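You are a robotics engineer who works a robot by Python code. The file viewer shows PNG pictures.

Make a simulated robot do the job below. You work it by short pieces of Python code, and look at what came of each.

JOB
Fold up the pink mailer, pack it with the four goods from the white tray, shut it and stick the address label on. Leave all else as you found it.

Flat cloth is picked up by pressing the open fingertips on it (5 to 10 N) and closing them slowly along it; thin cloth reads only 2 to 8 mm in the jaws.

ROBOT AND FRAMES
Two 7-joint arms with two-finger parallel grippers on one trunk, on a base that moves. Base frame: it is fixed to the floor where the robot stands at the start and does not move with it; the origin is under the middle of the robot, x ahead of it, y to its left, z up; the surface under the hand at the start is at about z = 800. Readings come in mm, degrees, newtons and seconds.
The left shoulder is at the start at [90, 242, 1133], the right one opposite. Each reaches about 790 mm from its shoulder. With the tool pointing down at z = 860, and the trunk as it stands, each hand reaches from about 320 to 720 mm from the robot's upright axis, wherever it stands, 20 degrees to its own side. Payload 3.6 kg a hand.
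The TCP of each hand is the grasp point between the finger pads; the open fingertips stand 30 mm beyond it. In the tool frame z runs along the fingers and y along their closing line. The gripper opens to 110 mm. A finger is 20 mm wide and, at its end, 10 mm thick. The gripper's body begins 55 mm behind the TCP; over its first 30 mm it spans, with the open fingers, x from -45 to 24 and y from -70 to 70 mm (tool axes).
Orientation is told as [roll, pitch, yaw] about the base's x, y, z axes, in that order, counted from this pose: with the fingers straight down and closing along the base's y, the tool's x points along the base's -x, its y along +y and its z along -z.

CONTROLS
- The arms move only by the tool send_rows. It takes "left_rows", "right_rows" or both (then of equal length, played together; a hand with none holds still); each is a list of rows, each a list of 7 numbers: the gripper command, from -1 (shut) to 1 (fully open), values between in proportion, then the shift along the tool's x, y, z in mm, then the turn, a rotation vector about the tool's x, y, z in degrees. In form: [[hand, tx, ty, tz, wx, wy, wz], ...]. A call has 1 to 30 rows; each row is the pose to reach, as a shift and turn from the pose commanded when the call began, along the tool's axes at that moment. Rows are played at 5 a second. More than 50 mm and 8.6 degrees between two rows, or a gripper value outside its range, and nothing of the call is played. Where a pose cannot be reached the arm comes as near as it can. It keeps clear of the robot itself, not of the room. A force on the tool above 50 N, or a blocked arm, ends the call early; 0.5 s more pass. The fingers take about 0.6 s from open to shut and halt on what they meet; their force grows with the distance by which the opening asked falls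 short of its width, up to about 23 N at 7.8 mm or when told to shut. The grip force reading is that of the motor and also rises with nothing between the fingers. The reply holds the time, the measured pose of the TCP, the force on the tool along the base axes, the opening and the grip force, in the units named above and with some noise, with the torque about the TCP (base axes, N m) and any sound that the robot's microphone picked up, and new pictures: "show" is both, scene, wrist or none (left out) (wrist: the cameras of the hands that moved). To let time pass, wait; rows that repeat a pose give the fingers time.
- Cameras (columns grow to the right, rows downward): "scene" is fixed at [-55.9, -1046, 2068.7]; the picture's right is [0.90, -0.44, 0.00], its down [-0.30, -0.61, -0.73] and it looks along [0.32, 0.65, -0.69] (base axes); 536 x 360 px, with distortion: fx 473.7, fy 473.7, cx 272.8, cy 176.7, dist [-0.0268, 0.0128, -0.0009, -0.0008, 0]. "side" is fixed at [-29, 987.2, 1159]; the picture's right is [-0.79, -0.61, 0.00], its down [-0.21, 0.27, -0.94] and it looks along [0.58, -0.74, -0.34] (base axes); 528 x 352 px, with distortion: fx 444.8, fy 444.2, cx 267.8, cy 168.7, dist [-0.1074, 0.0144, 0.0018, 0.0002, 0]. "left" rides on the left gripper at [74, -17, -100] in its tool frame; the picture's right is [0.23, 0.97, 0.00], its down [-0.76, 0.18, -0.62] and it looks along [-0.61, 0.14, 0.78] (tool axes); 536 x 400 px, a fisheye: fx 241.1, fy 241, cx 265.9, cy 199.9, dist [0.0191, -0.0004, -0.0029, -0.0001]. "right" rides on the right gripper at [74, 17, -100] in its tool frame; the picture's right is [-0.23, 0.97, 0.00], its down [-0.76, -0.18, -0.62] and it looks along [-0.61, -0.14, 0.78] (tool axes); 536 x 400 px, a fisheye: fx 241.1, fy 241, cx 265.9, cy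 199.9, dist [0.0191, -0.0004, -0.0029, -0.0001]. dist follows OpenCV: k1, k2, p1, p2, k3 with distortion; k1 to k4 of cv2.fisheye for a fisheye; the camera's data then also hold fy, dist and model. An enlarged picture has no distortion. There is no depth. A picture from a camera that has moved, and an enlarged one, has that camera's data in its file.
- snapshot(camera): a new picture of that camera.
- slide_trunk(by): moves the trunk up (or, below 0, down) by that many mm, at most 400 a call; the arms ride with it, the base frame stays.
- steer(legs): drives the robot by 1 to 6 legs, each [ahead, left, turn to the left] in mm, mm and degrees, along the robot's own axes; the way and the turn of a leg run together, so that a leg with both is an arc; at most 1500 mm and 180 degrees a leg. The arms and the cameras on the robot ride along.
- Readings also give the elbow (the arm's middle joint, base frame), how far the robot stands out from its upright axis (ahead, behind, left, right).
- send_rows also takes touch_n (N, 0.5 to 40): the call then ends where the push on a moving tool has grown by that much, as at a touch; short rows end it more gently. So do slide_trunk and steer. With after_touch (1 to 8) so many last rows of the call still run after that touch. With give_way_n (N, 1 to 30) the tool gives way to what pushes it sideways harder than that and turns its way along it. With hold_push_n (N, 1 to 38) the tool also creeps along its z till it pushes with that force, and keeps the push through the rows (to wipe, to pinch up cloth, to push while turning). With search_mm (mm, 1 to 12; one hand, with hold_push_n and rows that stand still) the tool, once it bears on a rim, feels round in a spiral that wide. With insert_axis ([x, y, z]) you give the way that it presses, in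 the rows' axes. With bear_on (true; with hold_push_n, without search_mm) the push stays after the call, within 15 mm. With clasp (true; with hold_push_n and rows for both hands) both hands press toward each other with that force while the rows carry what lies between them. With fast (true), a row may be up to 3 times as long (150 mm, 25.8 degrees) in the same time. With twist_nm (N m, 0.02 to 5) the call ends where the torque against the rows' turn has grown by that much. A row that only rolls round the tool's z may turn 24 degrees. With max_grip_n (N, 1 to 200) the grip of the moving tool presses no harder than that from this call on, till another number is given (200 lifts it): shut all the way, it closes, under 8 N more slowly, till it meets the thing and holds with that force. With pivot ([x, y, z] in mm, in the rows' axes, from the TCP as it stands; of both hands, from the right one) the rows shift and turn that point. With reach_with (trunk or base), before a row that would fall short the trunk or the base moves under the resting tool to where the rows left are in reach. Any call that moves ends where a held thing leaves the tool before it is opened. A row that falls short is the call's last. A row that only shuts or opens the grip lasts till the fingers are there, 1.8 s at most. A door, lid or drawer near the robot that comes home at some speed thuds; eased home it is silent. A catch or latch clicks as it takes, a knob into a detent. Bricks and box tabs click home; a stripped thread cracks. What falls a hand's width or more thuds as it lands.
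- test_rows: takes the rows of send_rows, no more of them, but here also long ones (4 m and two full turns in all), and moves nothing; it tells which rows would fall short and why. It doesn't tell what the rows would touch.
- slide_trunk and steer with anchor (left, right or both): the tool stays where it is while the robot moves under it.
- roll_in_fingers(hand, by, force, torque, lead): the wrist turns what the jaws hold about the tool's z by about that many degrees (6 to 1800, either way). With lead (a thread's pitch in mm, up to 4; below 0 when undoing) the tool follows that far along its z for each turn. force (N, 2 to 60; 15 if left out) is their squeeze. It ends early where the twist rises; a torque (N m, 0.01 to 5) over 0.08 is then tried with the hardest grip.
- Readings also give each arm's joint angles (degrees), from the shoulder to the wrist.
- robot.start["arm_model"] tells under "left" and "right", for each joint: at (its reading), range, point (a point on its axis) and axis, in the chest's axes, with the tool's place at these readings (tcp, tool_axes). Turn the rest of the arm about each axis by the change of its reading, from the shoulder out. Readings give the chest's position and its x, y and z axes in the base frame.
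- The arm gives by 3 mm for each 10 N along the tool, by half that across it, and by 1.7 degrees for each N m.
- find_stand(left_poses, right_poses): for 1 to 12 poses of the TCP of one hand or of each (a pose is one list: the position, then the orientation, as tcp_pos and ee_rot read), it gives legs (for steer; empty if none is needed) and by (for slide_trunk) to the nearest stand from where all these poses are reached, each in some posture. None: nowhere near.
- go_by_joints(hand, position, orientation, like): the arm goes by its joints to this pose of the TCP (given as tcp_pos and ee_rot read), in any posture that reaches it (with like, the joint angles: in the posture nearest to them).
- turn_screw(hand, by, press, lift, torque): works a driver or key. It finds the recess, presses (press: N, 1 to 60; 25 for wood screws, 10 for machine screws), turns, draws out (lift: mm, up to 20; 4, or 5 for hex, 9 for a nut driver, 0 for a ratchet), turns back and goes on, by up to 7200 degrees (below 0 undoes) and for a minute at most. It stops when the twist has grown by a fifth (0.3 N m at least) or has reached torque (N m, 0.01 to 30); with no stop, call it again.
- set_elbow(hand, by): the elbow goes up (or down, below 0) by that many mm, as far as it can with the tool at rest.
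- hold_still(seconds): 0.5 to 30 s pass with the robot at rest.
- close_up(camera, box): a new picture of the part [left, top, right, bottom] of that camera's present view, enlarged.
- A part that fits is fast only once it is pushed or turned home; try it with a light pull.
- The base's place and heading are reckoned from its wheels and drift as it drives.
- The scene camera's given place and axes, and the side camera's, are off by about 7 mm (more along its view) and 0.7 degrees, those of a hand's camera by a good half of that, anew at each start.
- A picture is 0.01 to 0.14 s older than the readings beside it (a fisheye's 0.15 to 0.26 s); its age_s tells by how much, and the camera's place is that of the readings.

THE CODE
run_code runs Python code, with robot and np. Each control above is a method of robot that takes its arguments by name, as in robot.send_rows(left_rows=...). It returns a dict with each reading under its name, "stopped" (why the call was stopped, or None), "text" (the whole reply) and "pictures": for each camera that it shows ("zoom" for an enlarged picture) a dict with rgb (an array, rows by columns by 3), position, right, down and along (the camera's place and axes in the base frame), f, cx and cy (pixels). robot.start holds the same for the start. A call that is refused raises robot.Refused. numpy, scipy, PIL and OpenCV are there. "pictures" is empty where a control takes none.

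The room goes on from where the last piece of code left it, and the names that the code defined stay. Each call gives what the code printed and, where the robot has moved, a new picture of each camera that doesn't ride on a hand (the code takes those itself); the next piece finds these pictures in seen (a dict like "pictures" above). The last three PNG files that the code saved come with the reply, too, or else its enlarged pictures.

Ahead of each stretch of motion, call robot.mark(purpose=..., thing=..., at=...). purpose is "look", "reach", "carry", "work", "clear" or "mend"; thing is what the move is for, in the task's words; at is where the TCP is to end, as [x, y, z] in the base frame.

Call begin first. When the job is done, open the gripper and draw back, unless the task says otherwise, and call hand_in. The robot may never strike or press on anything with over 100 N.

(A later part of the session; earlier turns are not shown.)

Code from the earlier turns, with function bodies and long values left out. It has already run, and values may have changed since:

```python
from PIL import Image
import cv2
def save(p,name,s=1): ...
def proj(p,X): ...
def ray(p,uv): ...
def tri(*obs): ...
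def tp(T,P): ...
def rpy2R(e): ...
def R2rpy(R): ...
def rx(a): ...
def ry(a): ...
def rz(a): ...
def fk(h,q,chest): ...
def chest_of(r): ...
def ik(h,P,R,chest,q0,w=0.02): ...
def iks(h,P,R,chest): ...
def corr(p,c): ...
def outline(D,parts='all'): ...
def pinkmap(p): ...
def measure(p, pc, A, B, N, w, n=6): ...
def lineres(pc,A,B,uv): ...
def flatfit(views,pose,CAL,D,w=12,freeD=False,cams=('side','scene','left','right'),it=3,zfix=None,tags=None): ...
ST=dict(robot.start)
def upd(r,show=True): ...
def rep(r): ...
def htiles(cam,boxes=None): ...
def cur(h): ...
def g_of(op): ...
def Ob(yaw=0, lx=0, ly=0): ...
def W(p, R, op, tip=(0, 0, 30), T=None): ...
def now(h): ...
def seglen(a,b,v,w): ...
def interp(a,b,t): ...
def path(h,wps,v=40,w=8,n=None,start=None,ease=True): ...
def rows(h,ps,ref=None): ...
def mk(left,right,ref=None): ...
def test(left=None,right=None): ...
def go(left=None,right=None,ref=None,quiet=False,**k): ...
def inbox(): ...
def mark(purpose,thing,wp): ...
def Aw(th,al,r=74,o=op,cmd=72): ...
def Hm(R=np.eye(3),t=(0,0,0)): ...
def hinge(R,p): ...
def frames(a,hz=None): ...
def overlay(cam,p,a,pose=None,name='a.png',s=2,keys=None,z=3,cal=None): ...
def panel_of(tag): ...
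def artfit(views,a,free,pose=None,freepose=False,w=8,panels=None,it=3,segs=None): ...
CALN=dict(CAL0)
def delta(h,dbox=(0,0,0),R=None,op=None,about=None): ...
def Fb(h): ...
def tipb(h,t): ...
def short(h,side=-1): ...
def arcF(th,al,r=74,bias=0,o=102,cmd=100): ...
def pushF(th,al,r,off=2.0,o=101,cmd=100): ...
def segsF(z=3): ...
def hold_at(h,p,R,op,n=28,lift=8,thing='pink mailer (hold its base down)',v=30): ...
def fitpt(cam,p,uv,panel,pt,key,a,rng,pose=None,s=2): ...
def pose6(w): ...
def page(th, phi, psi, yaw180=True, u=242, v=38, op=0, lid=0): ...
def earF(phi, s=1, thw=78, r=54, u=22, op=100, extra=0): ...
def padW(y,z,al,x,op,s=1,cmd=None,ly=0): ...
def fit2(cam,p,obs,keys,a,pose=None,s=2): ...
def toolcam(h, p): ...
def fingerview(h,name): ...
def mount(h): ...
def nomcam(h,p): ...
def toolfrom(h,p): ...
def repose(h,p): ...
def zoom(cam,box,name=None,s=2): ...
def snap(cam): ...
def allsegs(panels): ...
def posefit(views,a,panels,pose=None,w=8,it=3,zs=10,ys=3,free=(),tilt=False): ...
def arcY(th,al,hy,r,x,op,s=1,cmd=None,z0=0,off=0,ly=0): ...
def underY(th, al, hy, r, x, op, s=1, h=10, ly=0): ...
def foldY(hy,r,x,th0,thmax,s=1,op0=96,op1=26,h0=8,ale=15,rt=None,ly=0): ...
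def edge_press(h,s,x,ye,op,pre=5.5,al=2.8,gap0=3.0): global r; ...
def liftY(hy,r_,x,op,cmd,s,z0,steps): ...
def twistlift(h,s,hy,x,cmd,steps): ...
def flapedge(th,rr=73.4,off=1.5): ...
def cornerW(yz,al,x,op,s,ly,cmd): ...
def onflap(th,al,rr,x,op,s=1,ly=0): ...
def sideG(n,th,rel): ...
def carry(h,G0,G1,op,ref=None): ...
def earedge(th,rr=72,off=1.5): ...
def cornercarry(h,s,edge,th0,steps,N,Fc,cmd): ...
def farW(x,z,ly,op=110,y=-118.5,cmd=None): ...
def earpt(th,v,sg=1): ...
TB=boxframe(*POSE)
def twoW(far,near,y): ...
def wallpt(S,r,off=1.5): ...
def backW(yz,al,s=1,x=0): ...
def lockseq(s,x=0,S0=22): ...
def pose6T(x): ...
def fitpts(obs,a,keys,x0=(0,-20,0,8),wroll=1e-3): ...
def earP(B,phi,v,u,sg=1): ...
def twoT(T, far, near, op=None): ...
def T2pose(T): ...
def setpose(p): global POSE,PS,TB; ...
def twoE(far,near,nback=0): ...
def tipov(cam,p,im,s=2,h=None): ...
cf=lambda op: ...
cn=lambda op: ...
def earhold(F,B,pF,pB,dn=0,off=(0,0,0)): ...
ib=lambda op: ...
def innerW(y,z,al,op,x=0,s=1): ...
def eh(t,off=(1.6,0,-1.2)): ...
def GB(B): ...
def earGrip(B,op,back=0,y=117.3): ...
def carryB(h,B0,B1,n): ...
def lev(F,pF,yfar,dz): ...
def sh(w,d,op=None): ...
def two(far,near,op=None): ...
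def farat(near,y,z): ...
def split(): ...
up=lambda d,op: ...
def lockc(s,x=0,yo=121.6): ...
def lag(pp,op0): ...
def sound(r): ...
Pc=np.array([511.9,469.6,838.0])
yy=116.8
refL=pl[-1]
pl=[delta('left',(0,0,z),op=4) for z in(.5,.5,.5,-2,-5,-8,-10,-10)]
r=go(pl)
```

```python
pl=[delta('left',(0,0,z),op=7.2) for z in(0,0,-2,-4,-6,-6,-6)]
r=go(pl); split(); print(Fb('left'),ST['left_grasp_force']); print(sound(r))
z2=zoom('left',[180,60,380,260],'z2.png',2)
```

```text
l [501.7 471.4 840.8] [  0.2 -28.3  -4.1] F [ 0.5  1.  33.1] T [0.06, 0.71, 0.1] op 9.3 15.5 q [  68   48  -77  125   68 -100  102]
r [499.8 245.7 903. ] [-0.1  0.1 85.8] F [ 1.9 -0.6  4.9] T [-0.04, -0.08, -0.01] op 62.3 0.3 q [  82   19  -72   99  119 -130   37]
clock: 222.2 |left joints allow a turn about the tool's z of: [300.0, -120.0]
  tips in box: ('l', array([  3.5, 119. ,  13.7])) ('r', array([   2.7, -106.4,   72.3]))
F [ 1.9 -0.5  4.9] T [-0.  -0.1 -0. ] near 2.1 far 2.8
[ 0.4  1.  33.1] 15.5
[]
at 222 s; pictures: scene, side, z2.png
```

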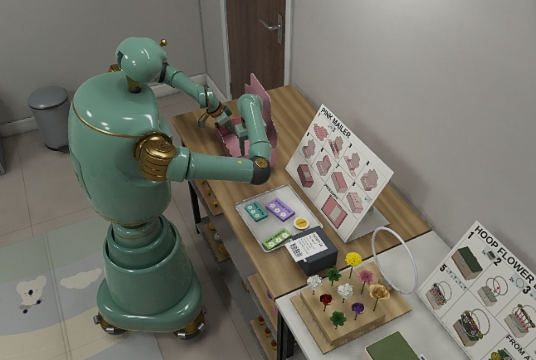

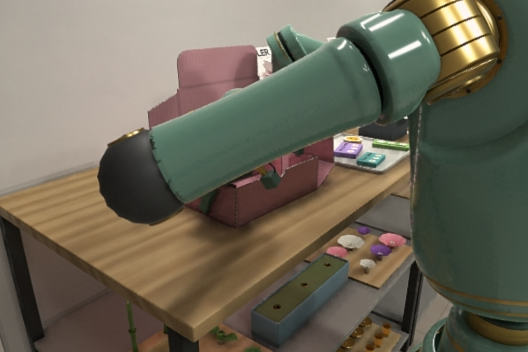

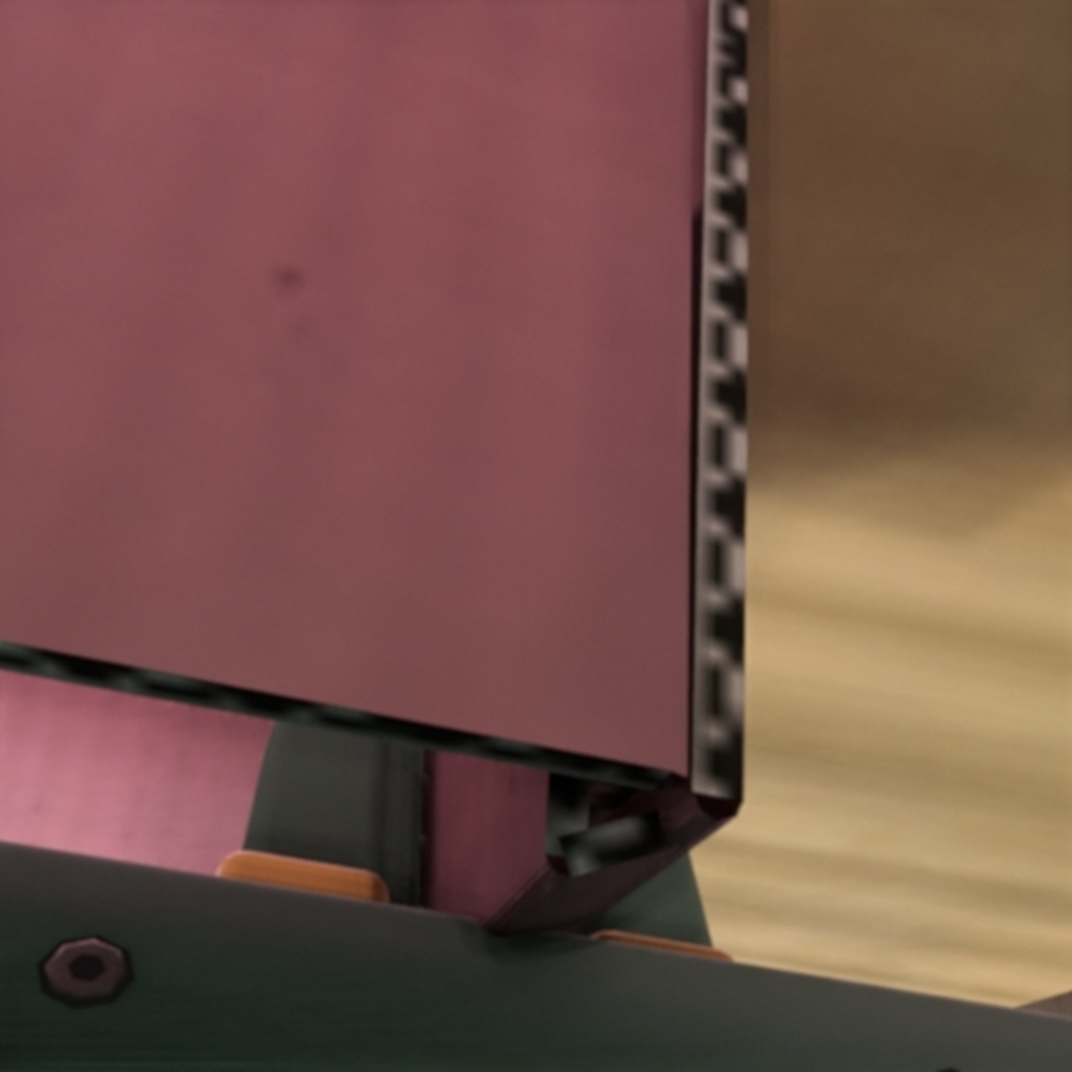

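```python
z3=zoom('left',[265,170,345,240],'z3.png',2)
def onx(p,cam,uv,x,s=2):
    o,d=ray(corr(p,CALN[cam]),(np.array(uv,float)+.5)/s-.5); Ti=np.linalg.inv(TB); o=tp(Ti,o); d=Ti[:3,:3]@d; return o+d*(x-o[0])/d[0]
print('cam',tipb('left',(74,-17,-100)))
for nm,uv,x in [('wall in top',(693,795),-77.6),('wall out top',(742,800),-77.6),('wall in low',(704,100),-77.6),('wall out low',(747,100),-77.6),('flap in',(548,775),-73.4),('flap out',(588,785),-73.4),('flap in top',(546,855),-73.4),('apex',(572,876),-73.4),('spine start top',(662,845),-73.4),('front top',(400,715),-77.5),('front top in',(400,742),-74.5)]:
    print(nm,onx(z2,'left',uv,x))
p=snap('left'); save(p,'l0.png',2)
```

```text
cam [-123.3  102.1   93. ]
wall in top [-77.6 120.2  76.3]
wall out top [-77.6 122.6  76.1]
wall in low [-77.6 120.2  29.2]
wall out low [-77.6 123.1  28.1]
flap in [-73.4 114.6  74.7]
flap out [-73.4 116.6  74.9]
flap in top [-73.4 114.8  78.8]
apex [-73.4 116.1  79.6]
spine start top [-73.4 120.5  77.3]
front top [-77.5 106.7  75. ]
front top in [-74.5 107.1  74.9]
at 223 s; pictures: z3.png, l0.png
```

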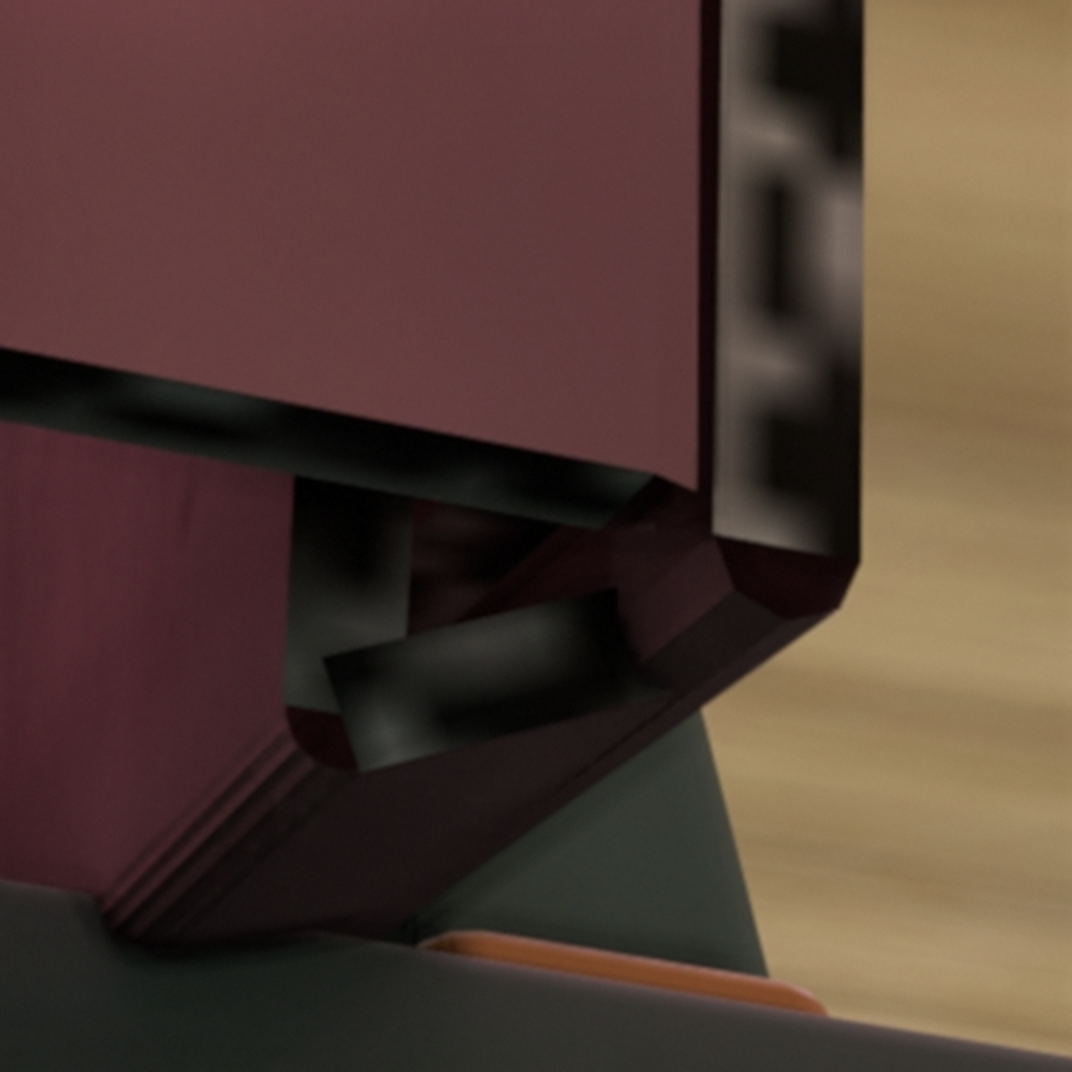

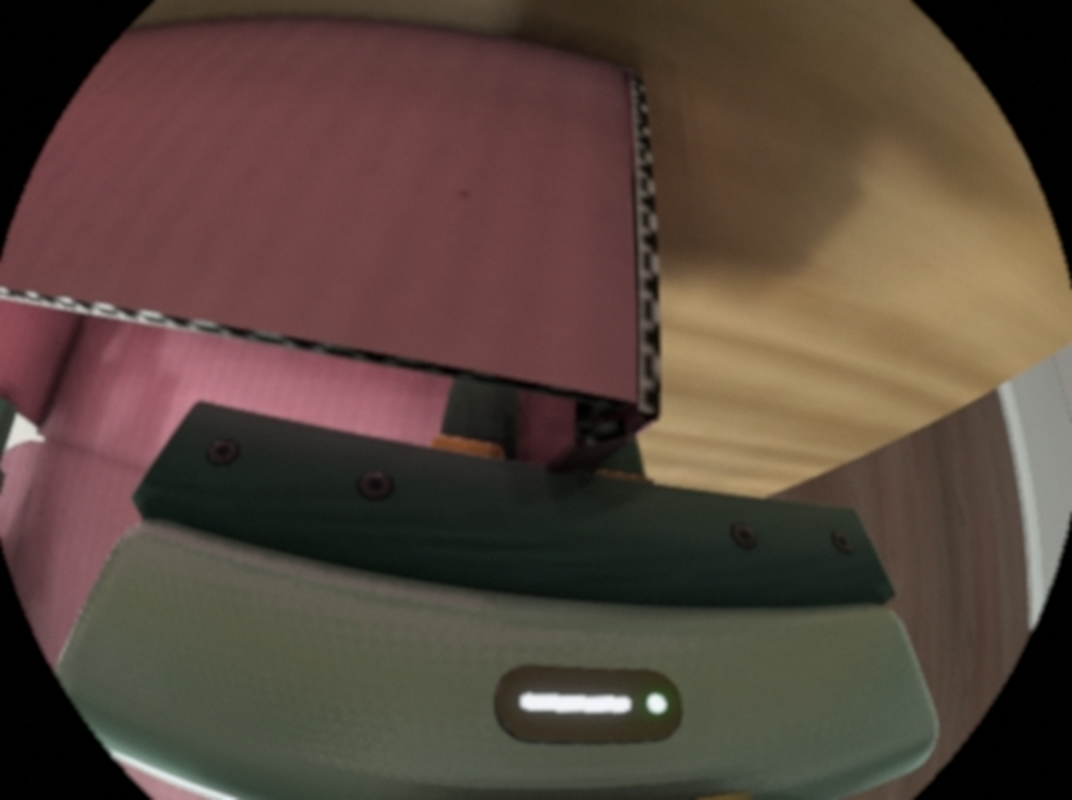

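```python
sc=snap('scene'); uv=proj(corr(sc,CALN['scene']),tp(TB,np.array([[0,113,3.],[-40,113,3],[40,113,3]]))); print(uv)
u,v_=uv[0]
z1=zoom('scene',[int(u-45),int(v_-38),int(u+45),int(v_+22)],'z1.png',2)
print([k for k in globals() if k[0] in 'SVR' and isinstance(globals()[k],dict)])
z2=zoom('scene',[280,100,400,245],'z2.png',2)
```

```text
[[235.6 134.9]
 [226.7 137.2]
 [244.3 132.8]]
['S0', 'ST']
at 223 s; pictures: z1.png, z2.png
```

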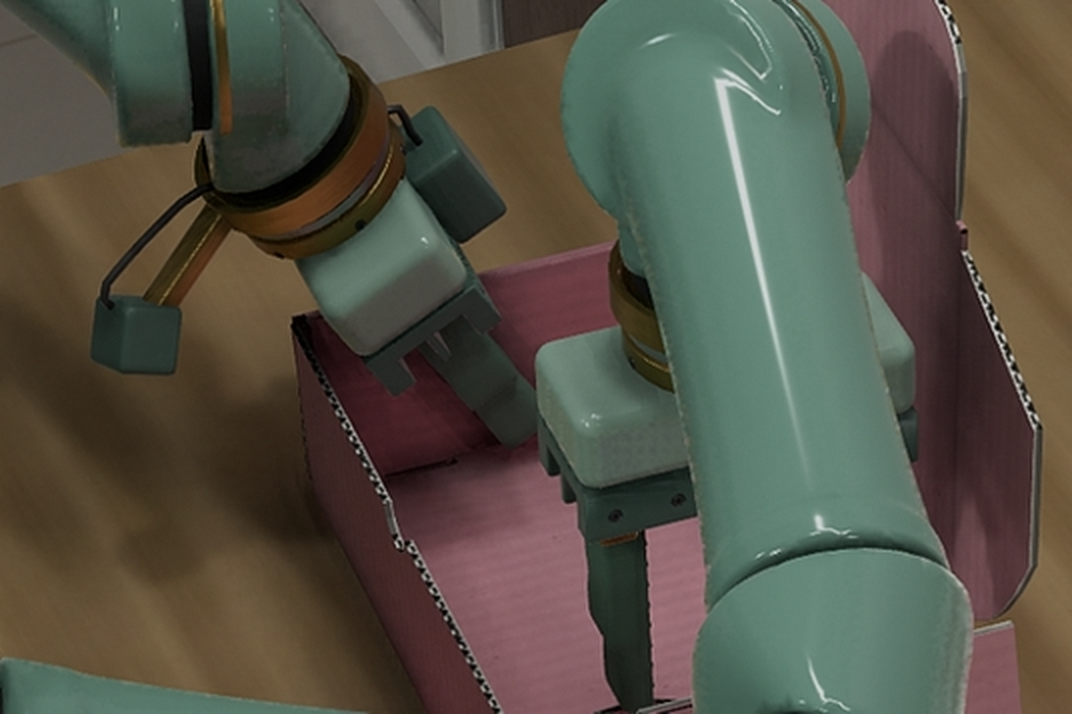

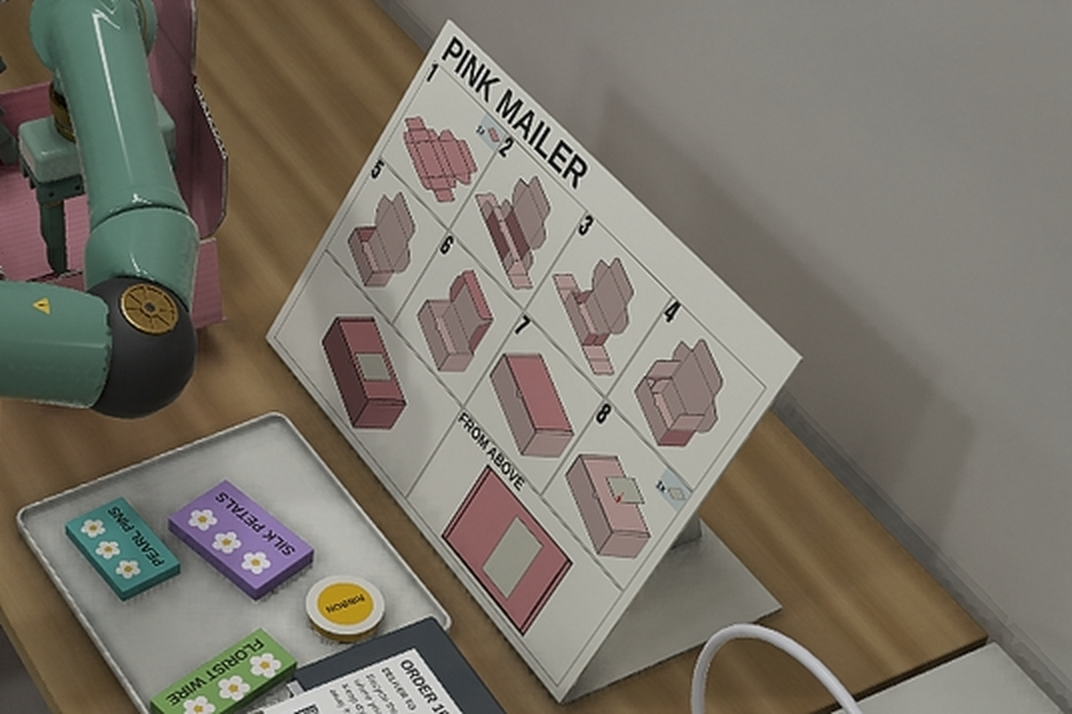

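```python
def avgzoom(cam,box,n=5):
    zs_=[zoom(cam,box) for i in range(n)]; z=dict(zs_[0]); z['rgb']=np.mean([q['rgb'] for q in zs_],0).astype(np.uint8); return z
def cropsave(z,box,name,s=8,gain=1.0):
    im=np.clip(z['rgb'][box[1]:box[3],box[0]:box[2]].astype(float)*gain,0,255).astype(np.uint8)
    Image.fromarray(cv2.resize(im,None,fx=s,fy=s,interpolation=cv2.INTER_CUBIC)).save(name)
z=avgzoom('scene',[190,96,280,156]); cropsave(z,[170,195,290,265],'z1.png',9,2.2)
```

```text
at 223 s; pictures: z1.png
```

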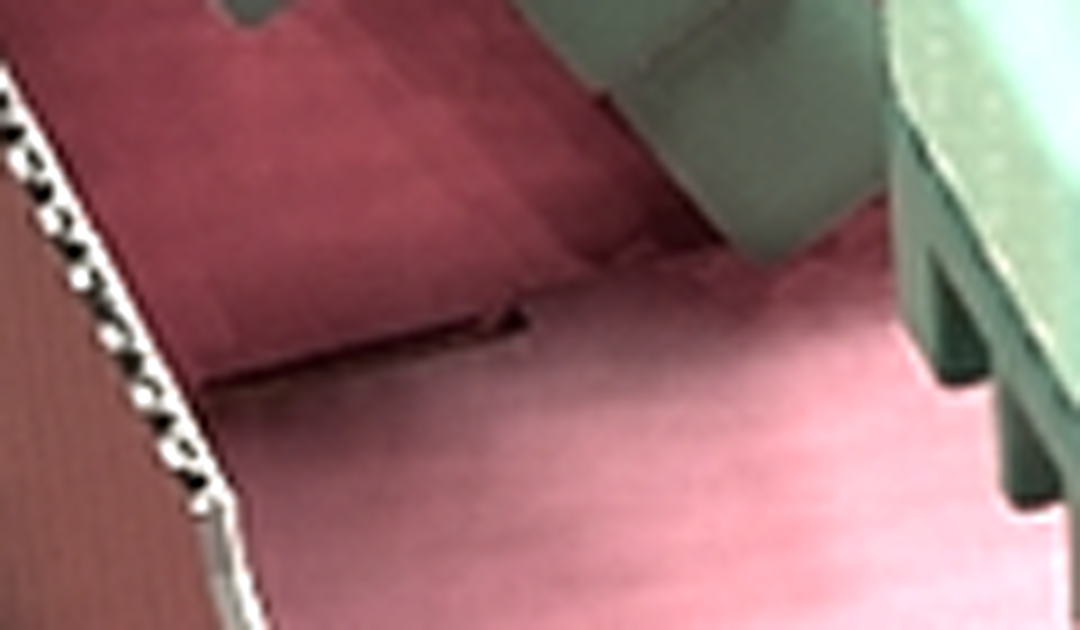

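```python
pl=[delta('left',(0,0,z),op=13.5) for z in(0,0,0,0)]
r=go(pl); split(); print(Fb('left'),ST['left_grasp_force']); print(sound(r))
z2=zoom('left',[180,60,380,260],'z2.png',2)
z=avgzoom('scene',[190,96,280,156]); cropsave(z,[170,195,290,265],'z1.png',9,2.2)
```

```text
l [502.6 471.9 842.5] [ -0.4 -27.4  -4.3] F [ 2.  -1.9  4.4] T [-0.06, 0.22, 0.0] op 13.4 0.9 q [  69   48  -77  125   70 -100  102]
r [500.6 246.3 903.1] [ 0.   0.1 86. ] F [ 0.9 -0.2  5.1] T [-0.05, -0.14, -0.02] op 62.3 0.4 q [  82   19  -72   99  119 -130   37]
clock: 224.9 |left joints allow a turn about the tool's z of: [300.0, -120.0]
  tips in box: ('l', array([  4. , 119.2,  15.2])) ('r', array([   3.4, -105.7,   72.4]))
F [ 0.9 -0.1  5.1] T [-0.  -0.1 -0. ] near 0.9 far 4.2
[ 2.1 -1.8  4.4] 0.9
[]
at 225 s; pictures: scene, side, z2.png, z1.png
```

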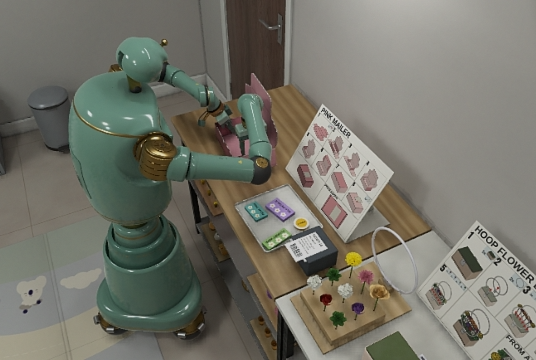

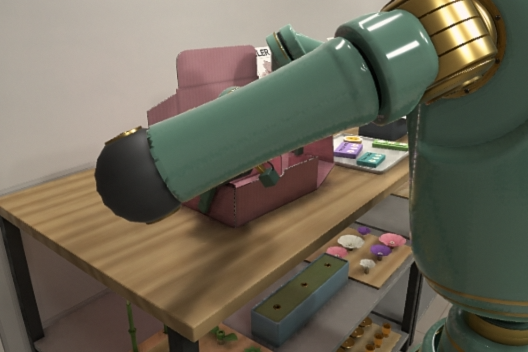

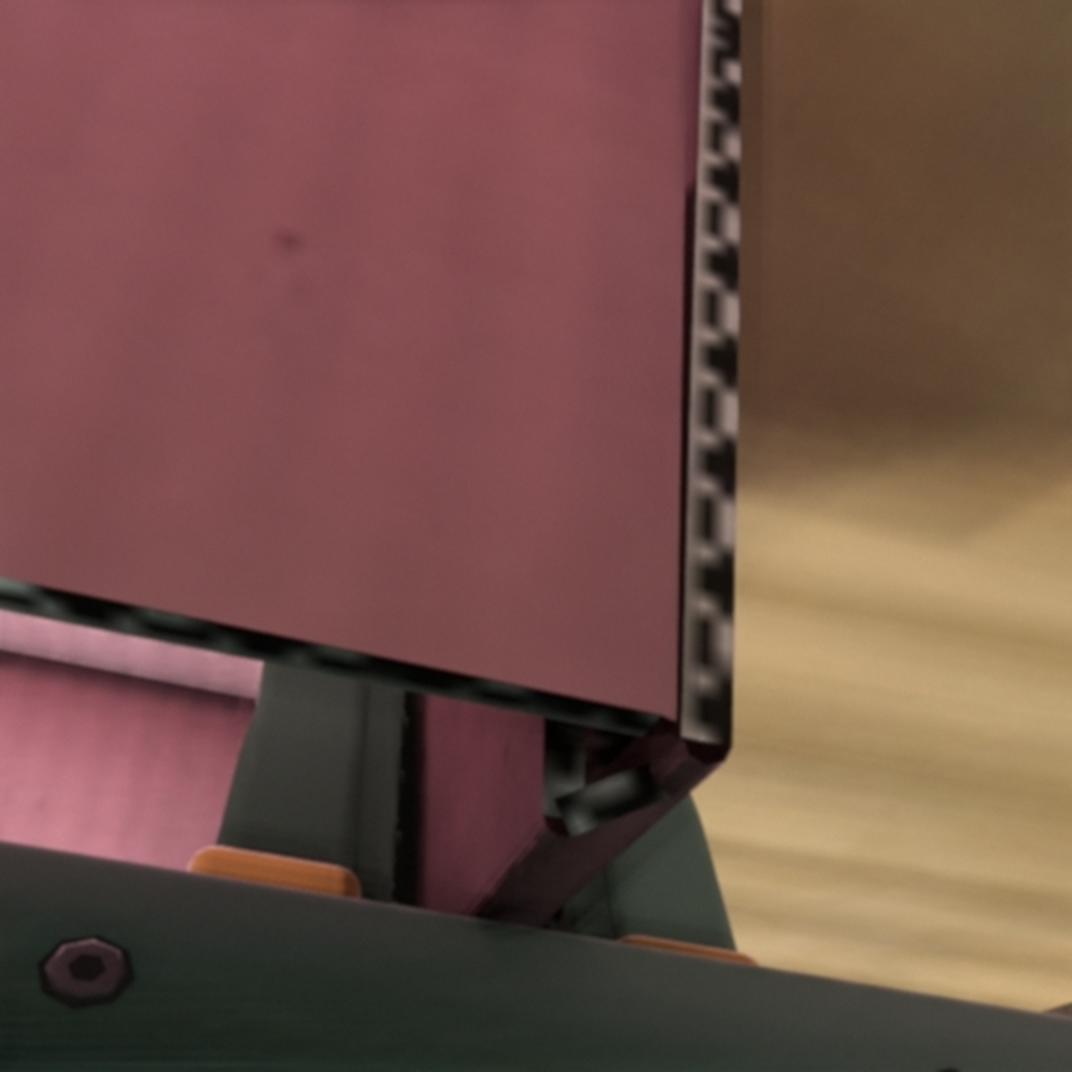

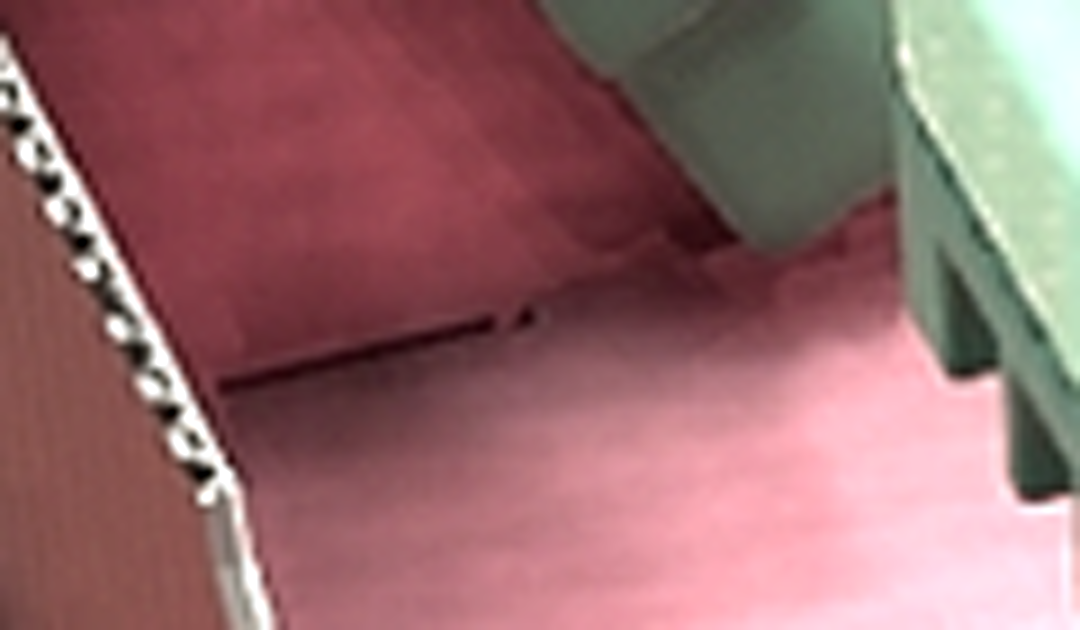

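```python
pl=[delta('left',(0,0,z),op=21) for z in(0,0,0)]
r=go(pl); split(); print(Fb('left'),ST['left_grasp_force']); print(sound(r))
z2=zoom('left',[180,60,380,260],'z2.png',2)
z=avgzoom('scene',[190,96,280,156]); cropsave(z,[170,195,290,265],'z1.png',9,2.2)
```

```text
l [502.1 471.8 844.4] [ -0.5 -27.2  -4. ] F [0.7 0.1 1.1] T [-0.03, 0.06, 0.01] op 21.4 0.5 q [  69   48  -76  125   70 -100  102]
r [500.6 246.3 903.1] [ 0.   0.2 86. ] F [-0.2 -0.2  4.9] T [0.0, -0.16, -0.01] op 62.3 0.5 q [  82   19  -72   99  119 -130   37]
clock: 226.3 |left joints allow a turn about the tool's z of: [300.0, -120.0]
  tips in box: ('l', array([  3.4, 119.1,  17. ])) ('r', array([   3.4, -105.8,   72.4]))
F [-0.2 -0.2  4.9] T [ 0.  -0.2 -0. ] near 0.1 far 4.8
[0.7 0.1 1.1] 0.5
[]
at 226 s; pictures: scene, side, z2.png, z1.png
```

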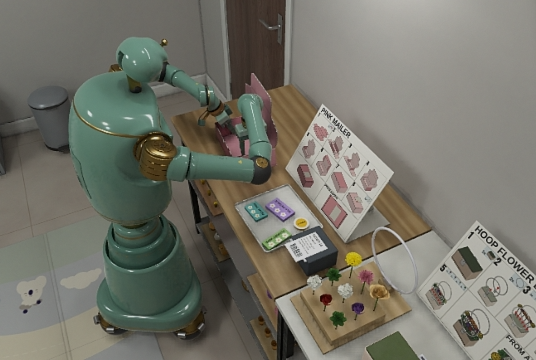

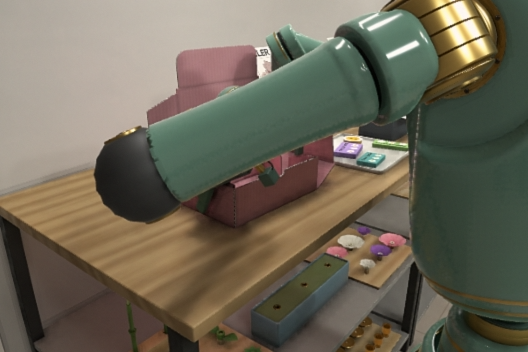

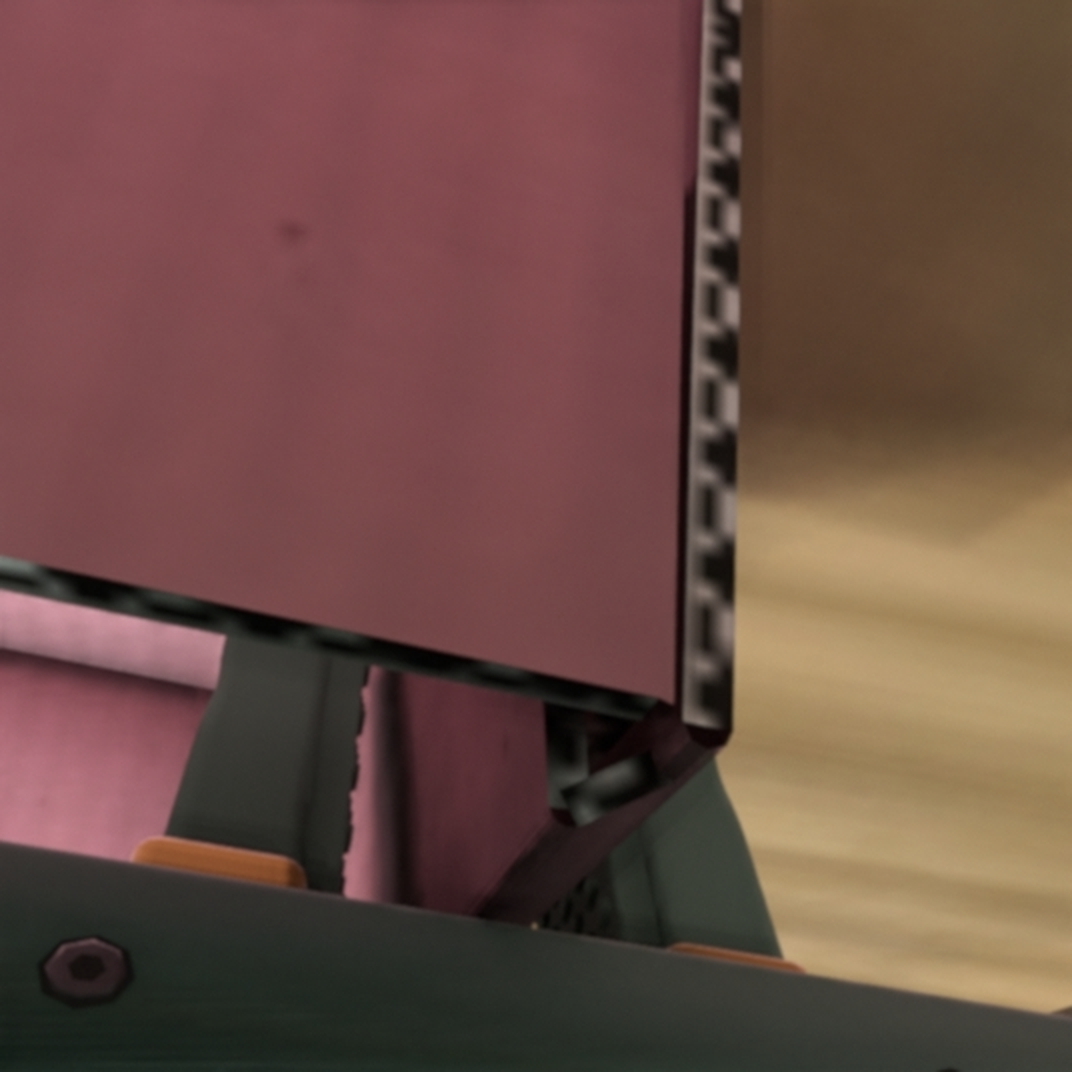

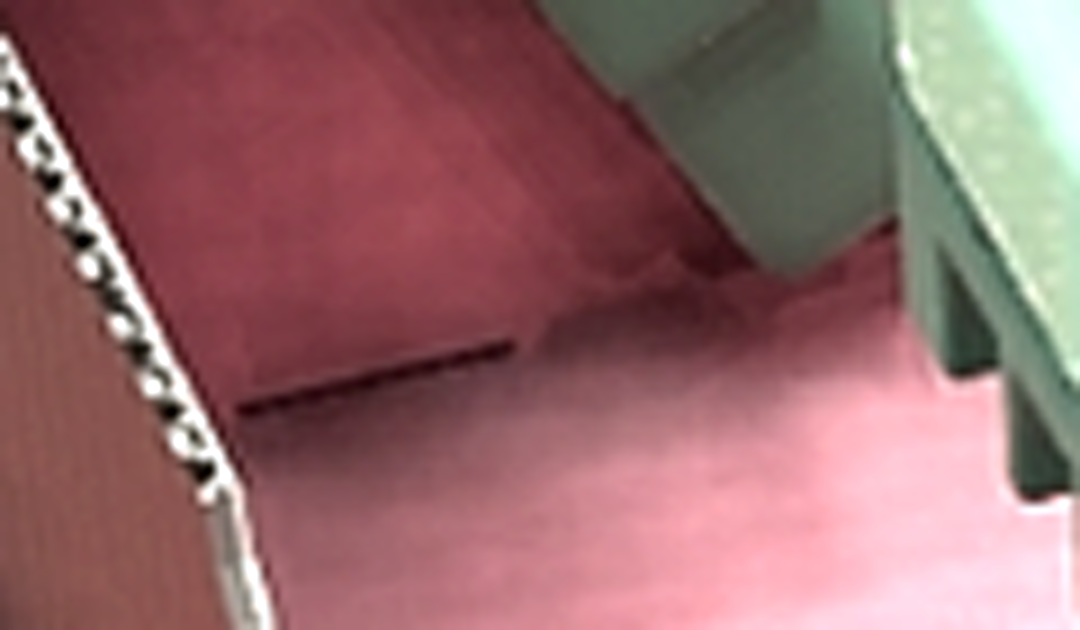

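```python
pl=[delta('left',(0,0,z),op=21) for z in(-3,-7,-11,-14,-15,-15)]
r=go(pl); split(); print(Fb('left'),ST['left_grasp_force']); print(sound(r))
z2=zoom('left',[180,60,380,260],'z2.png',2)
z=avgzoom('scene',[190,96,280,156]); cropsave(z,[170,195,290,265],'z1.png',9,2.2)
```

```text
l [502.  471.3 839.1] [ -0.4 -25.7  -4.1] F [ 0.3 -0.3  9.5] T [0.02, 0.54, -0.02] op 21.4 0.3 q [  69   47  -76  124   72 -100  101]
r [500.3 245.5 903.5] [ 0.1  0.2 86. ] F [0.6 0.6 5.9] T [-0.03, -0.12, -0.03] op 62.4 0.1 q [  82   19  -72  100  119 -130   37]
clock: 227.5 |left joints allow a turn about the tool's z of: [280.0, -80.0] |stops so far: 1, the hardest at 52 N |stopped in row 4 (left hand): the force on the tool passed its limit at 52 N (the readings are from after the stop); the commanded pose is now the measured one
  tips in box: ('l', array([  2.6, 118.6,  11.4])) ('r', array([   3.1, -106.6,   72.8]))
F [0.6 0.6 5.9] T [-0.  -0.1 -0. ] near 1.5 far 4.4
[ 0.3 -0.3  9.5] 0.3
[]
at 227 s; hardest force stop 52 N; pictures: scene, side, z2.png, z1.png
```

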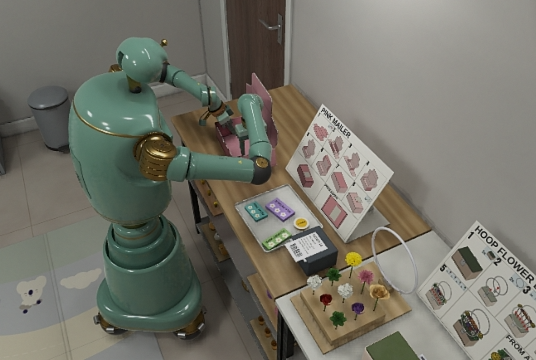

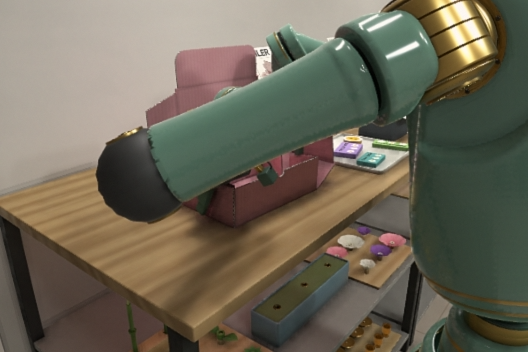

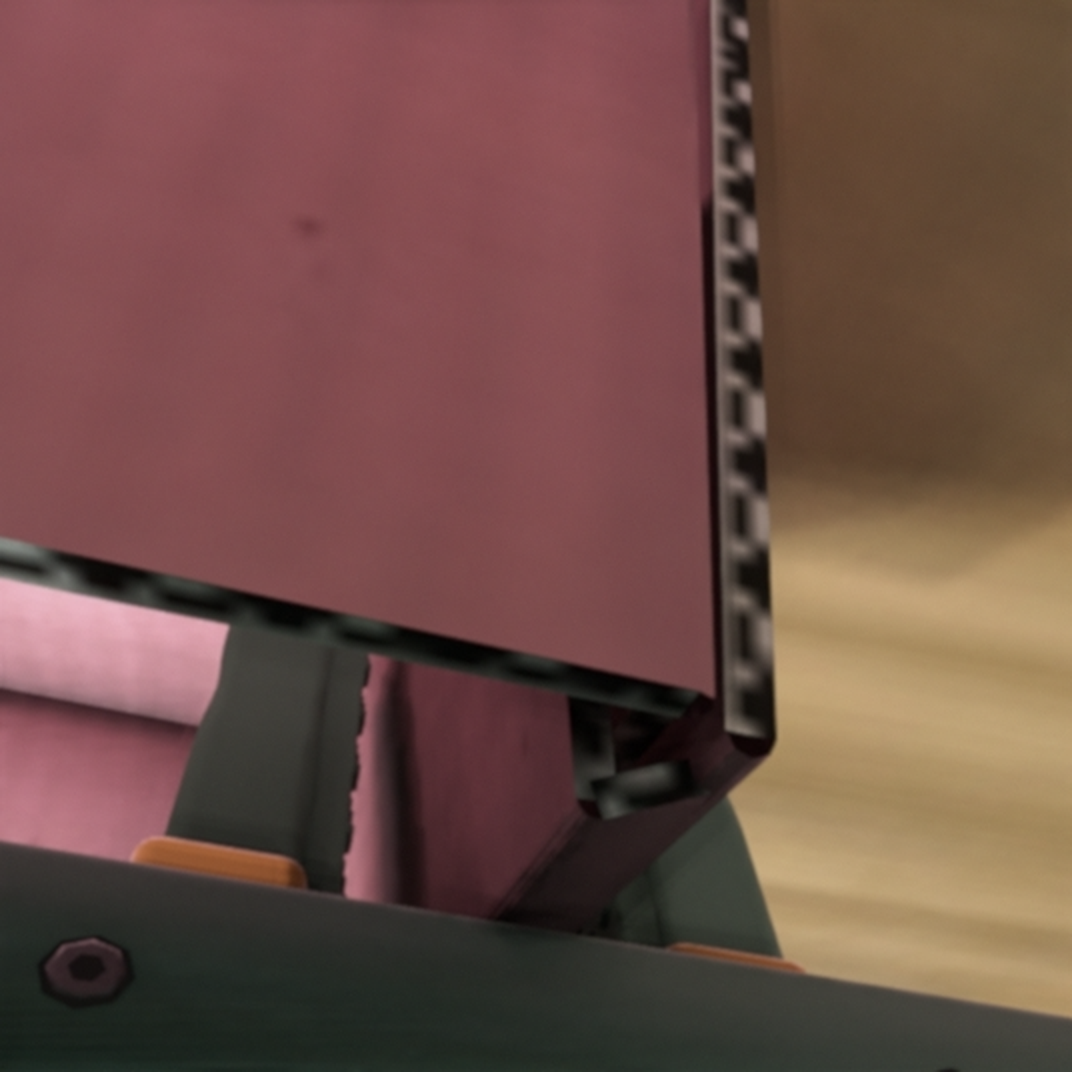

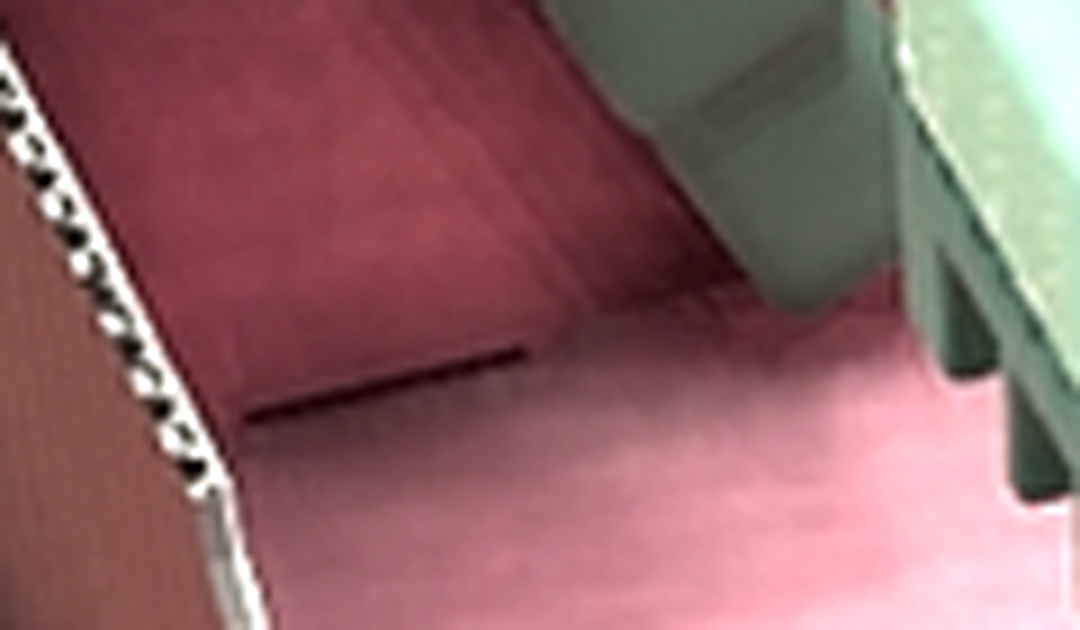

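```python
pl=[delta('left',(0,-.3,z),op=o) for z,o in[(-1.5,21),(-3,21),(-4.5,21),(-5,21),(-5,17),(-5,13),(-5,9.5),(-5,5),(-5,0),(-5,0)]]
r=go(pl); split(); print(Fb('left'),ST['left_grasp_force']); print(sound(r))
z2=zoom('left',[180,60,380,260],'z2.png',2)
z=avgzoom('scene',[190,96,280,156]); cropsave(z,[170,195,290,265],'z1.png',9,2.2)
```

```text
l [503.4 471.6 837.9] [ -0.3 -25.6  -4.3] F [ 1.6  0.8 18.6] T [0.12, 0.8, 0.04] op 9.0 22.6 q [  68   47  -76  124   72 -100  100]
r [500.2 243.6 903.4] [ 0.1  0.2 86. ] F [ 0.7 -0.9  4.2] T [-0.02, -0.08, 0.0] op 62.5 0.4 q [  82   19  -72   99  119 -130   37]
clock: 229.5 |left joints allow a turn about the tool's z of: [280.0, -80.0] |stops so far: 1, the hardest at 52 N
  tips in box: ('l', array([  4. , 119. ,  10.1])) ('r', array([   3.1, -108.5,   72.7]))
F [ 0.8 -0.9  4.2] T [-0.  -0.1  0. ] near 1.3 far 2.9
[ 1.5  0.9 18.6] 22.6
[]
at 230 s; pictures: scene, side, z2.png, z1.png
```

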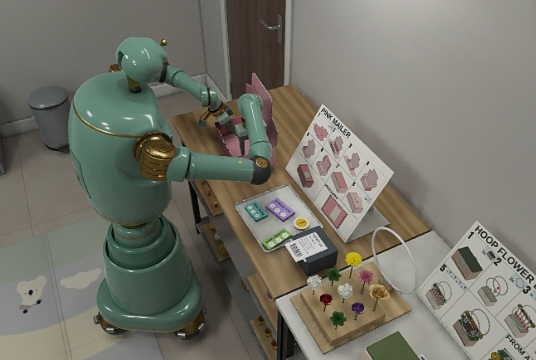

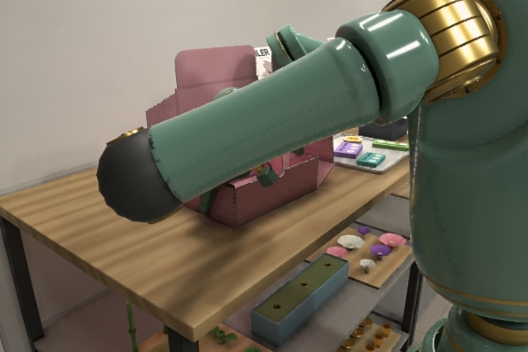

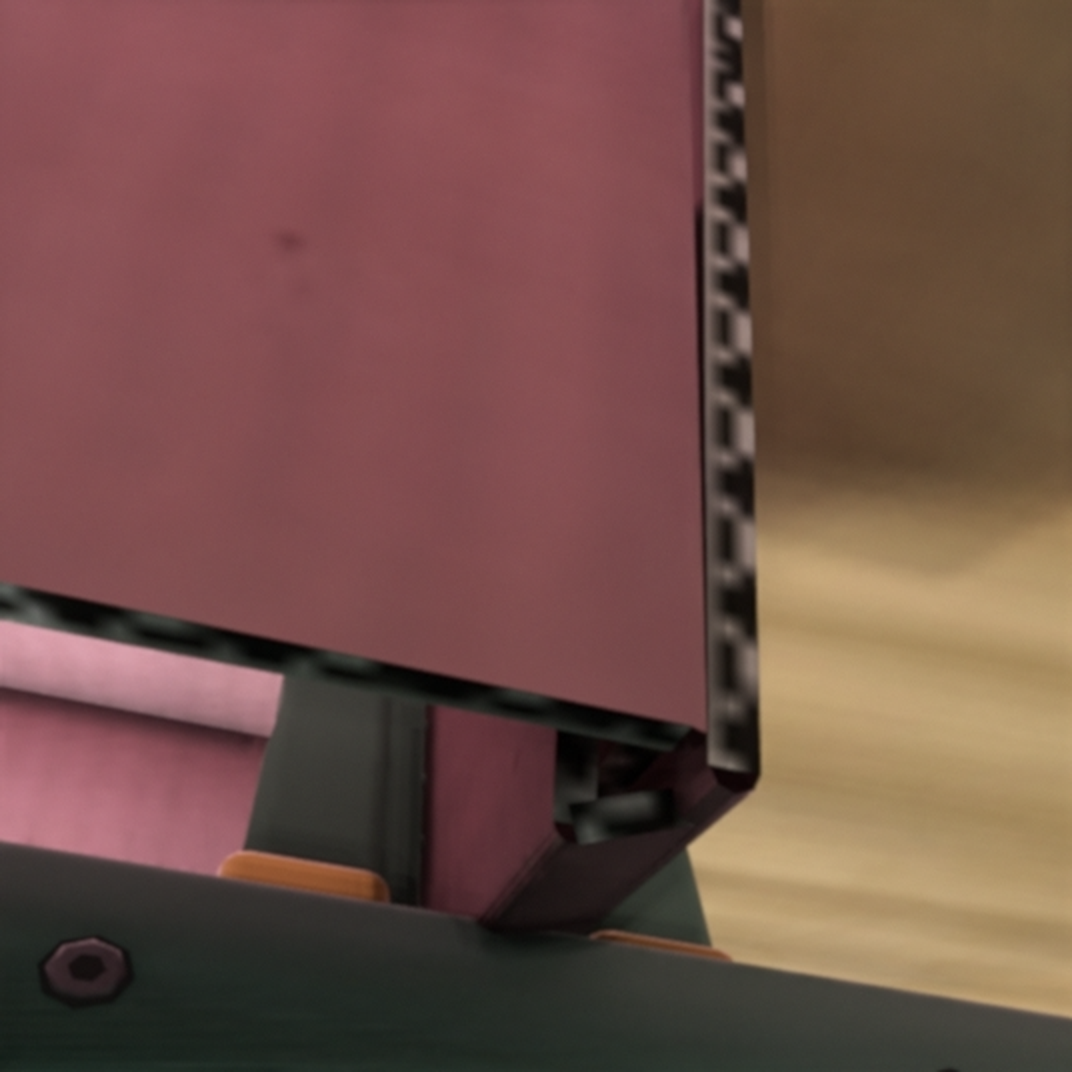

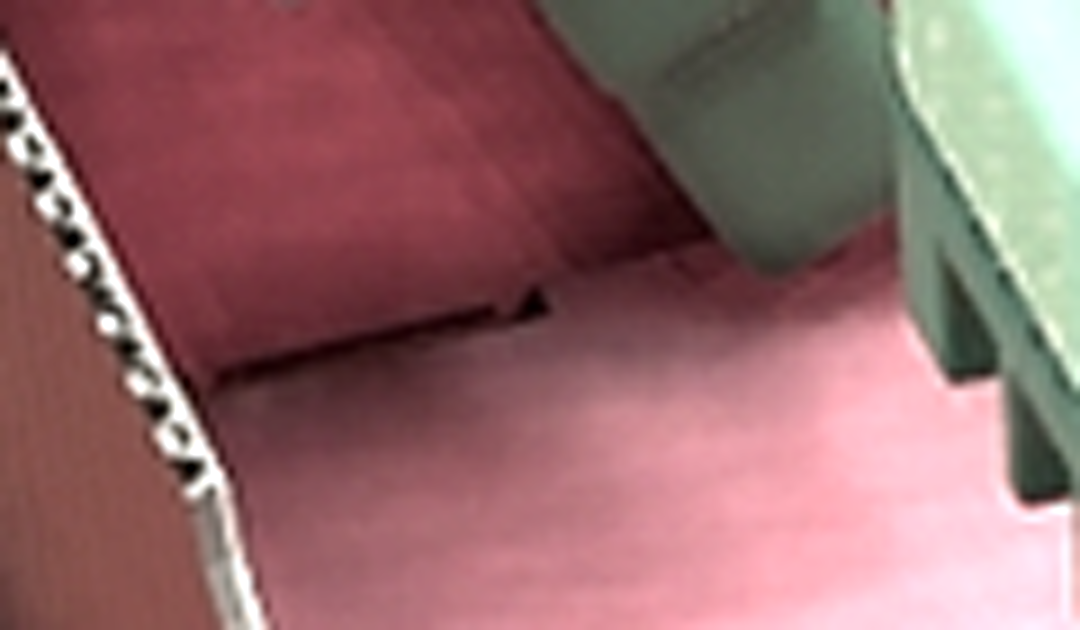

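```python
z1=zoom('right',[290,10,440,70],'z1.png',2)
z2=zoom('side',[305,115,345,145],'z2.png',2)
z=avgzoom('scene',[215,130,305,190]); save(z,'z3.png',2)
```

```text
at 230 s; pictures: z1.png, z2.png, z3.png
```

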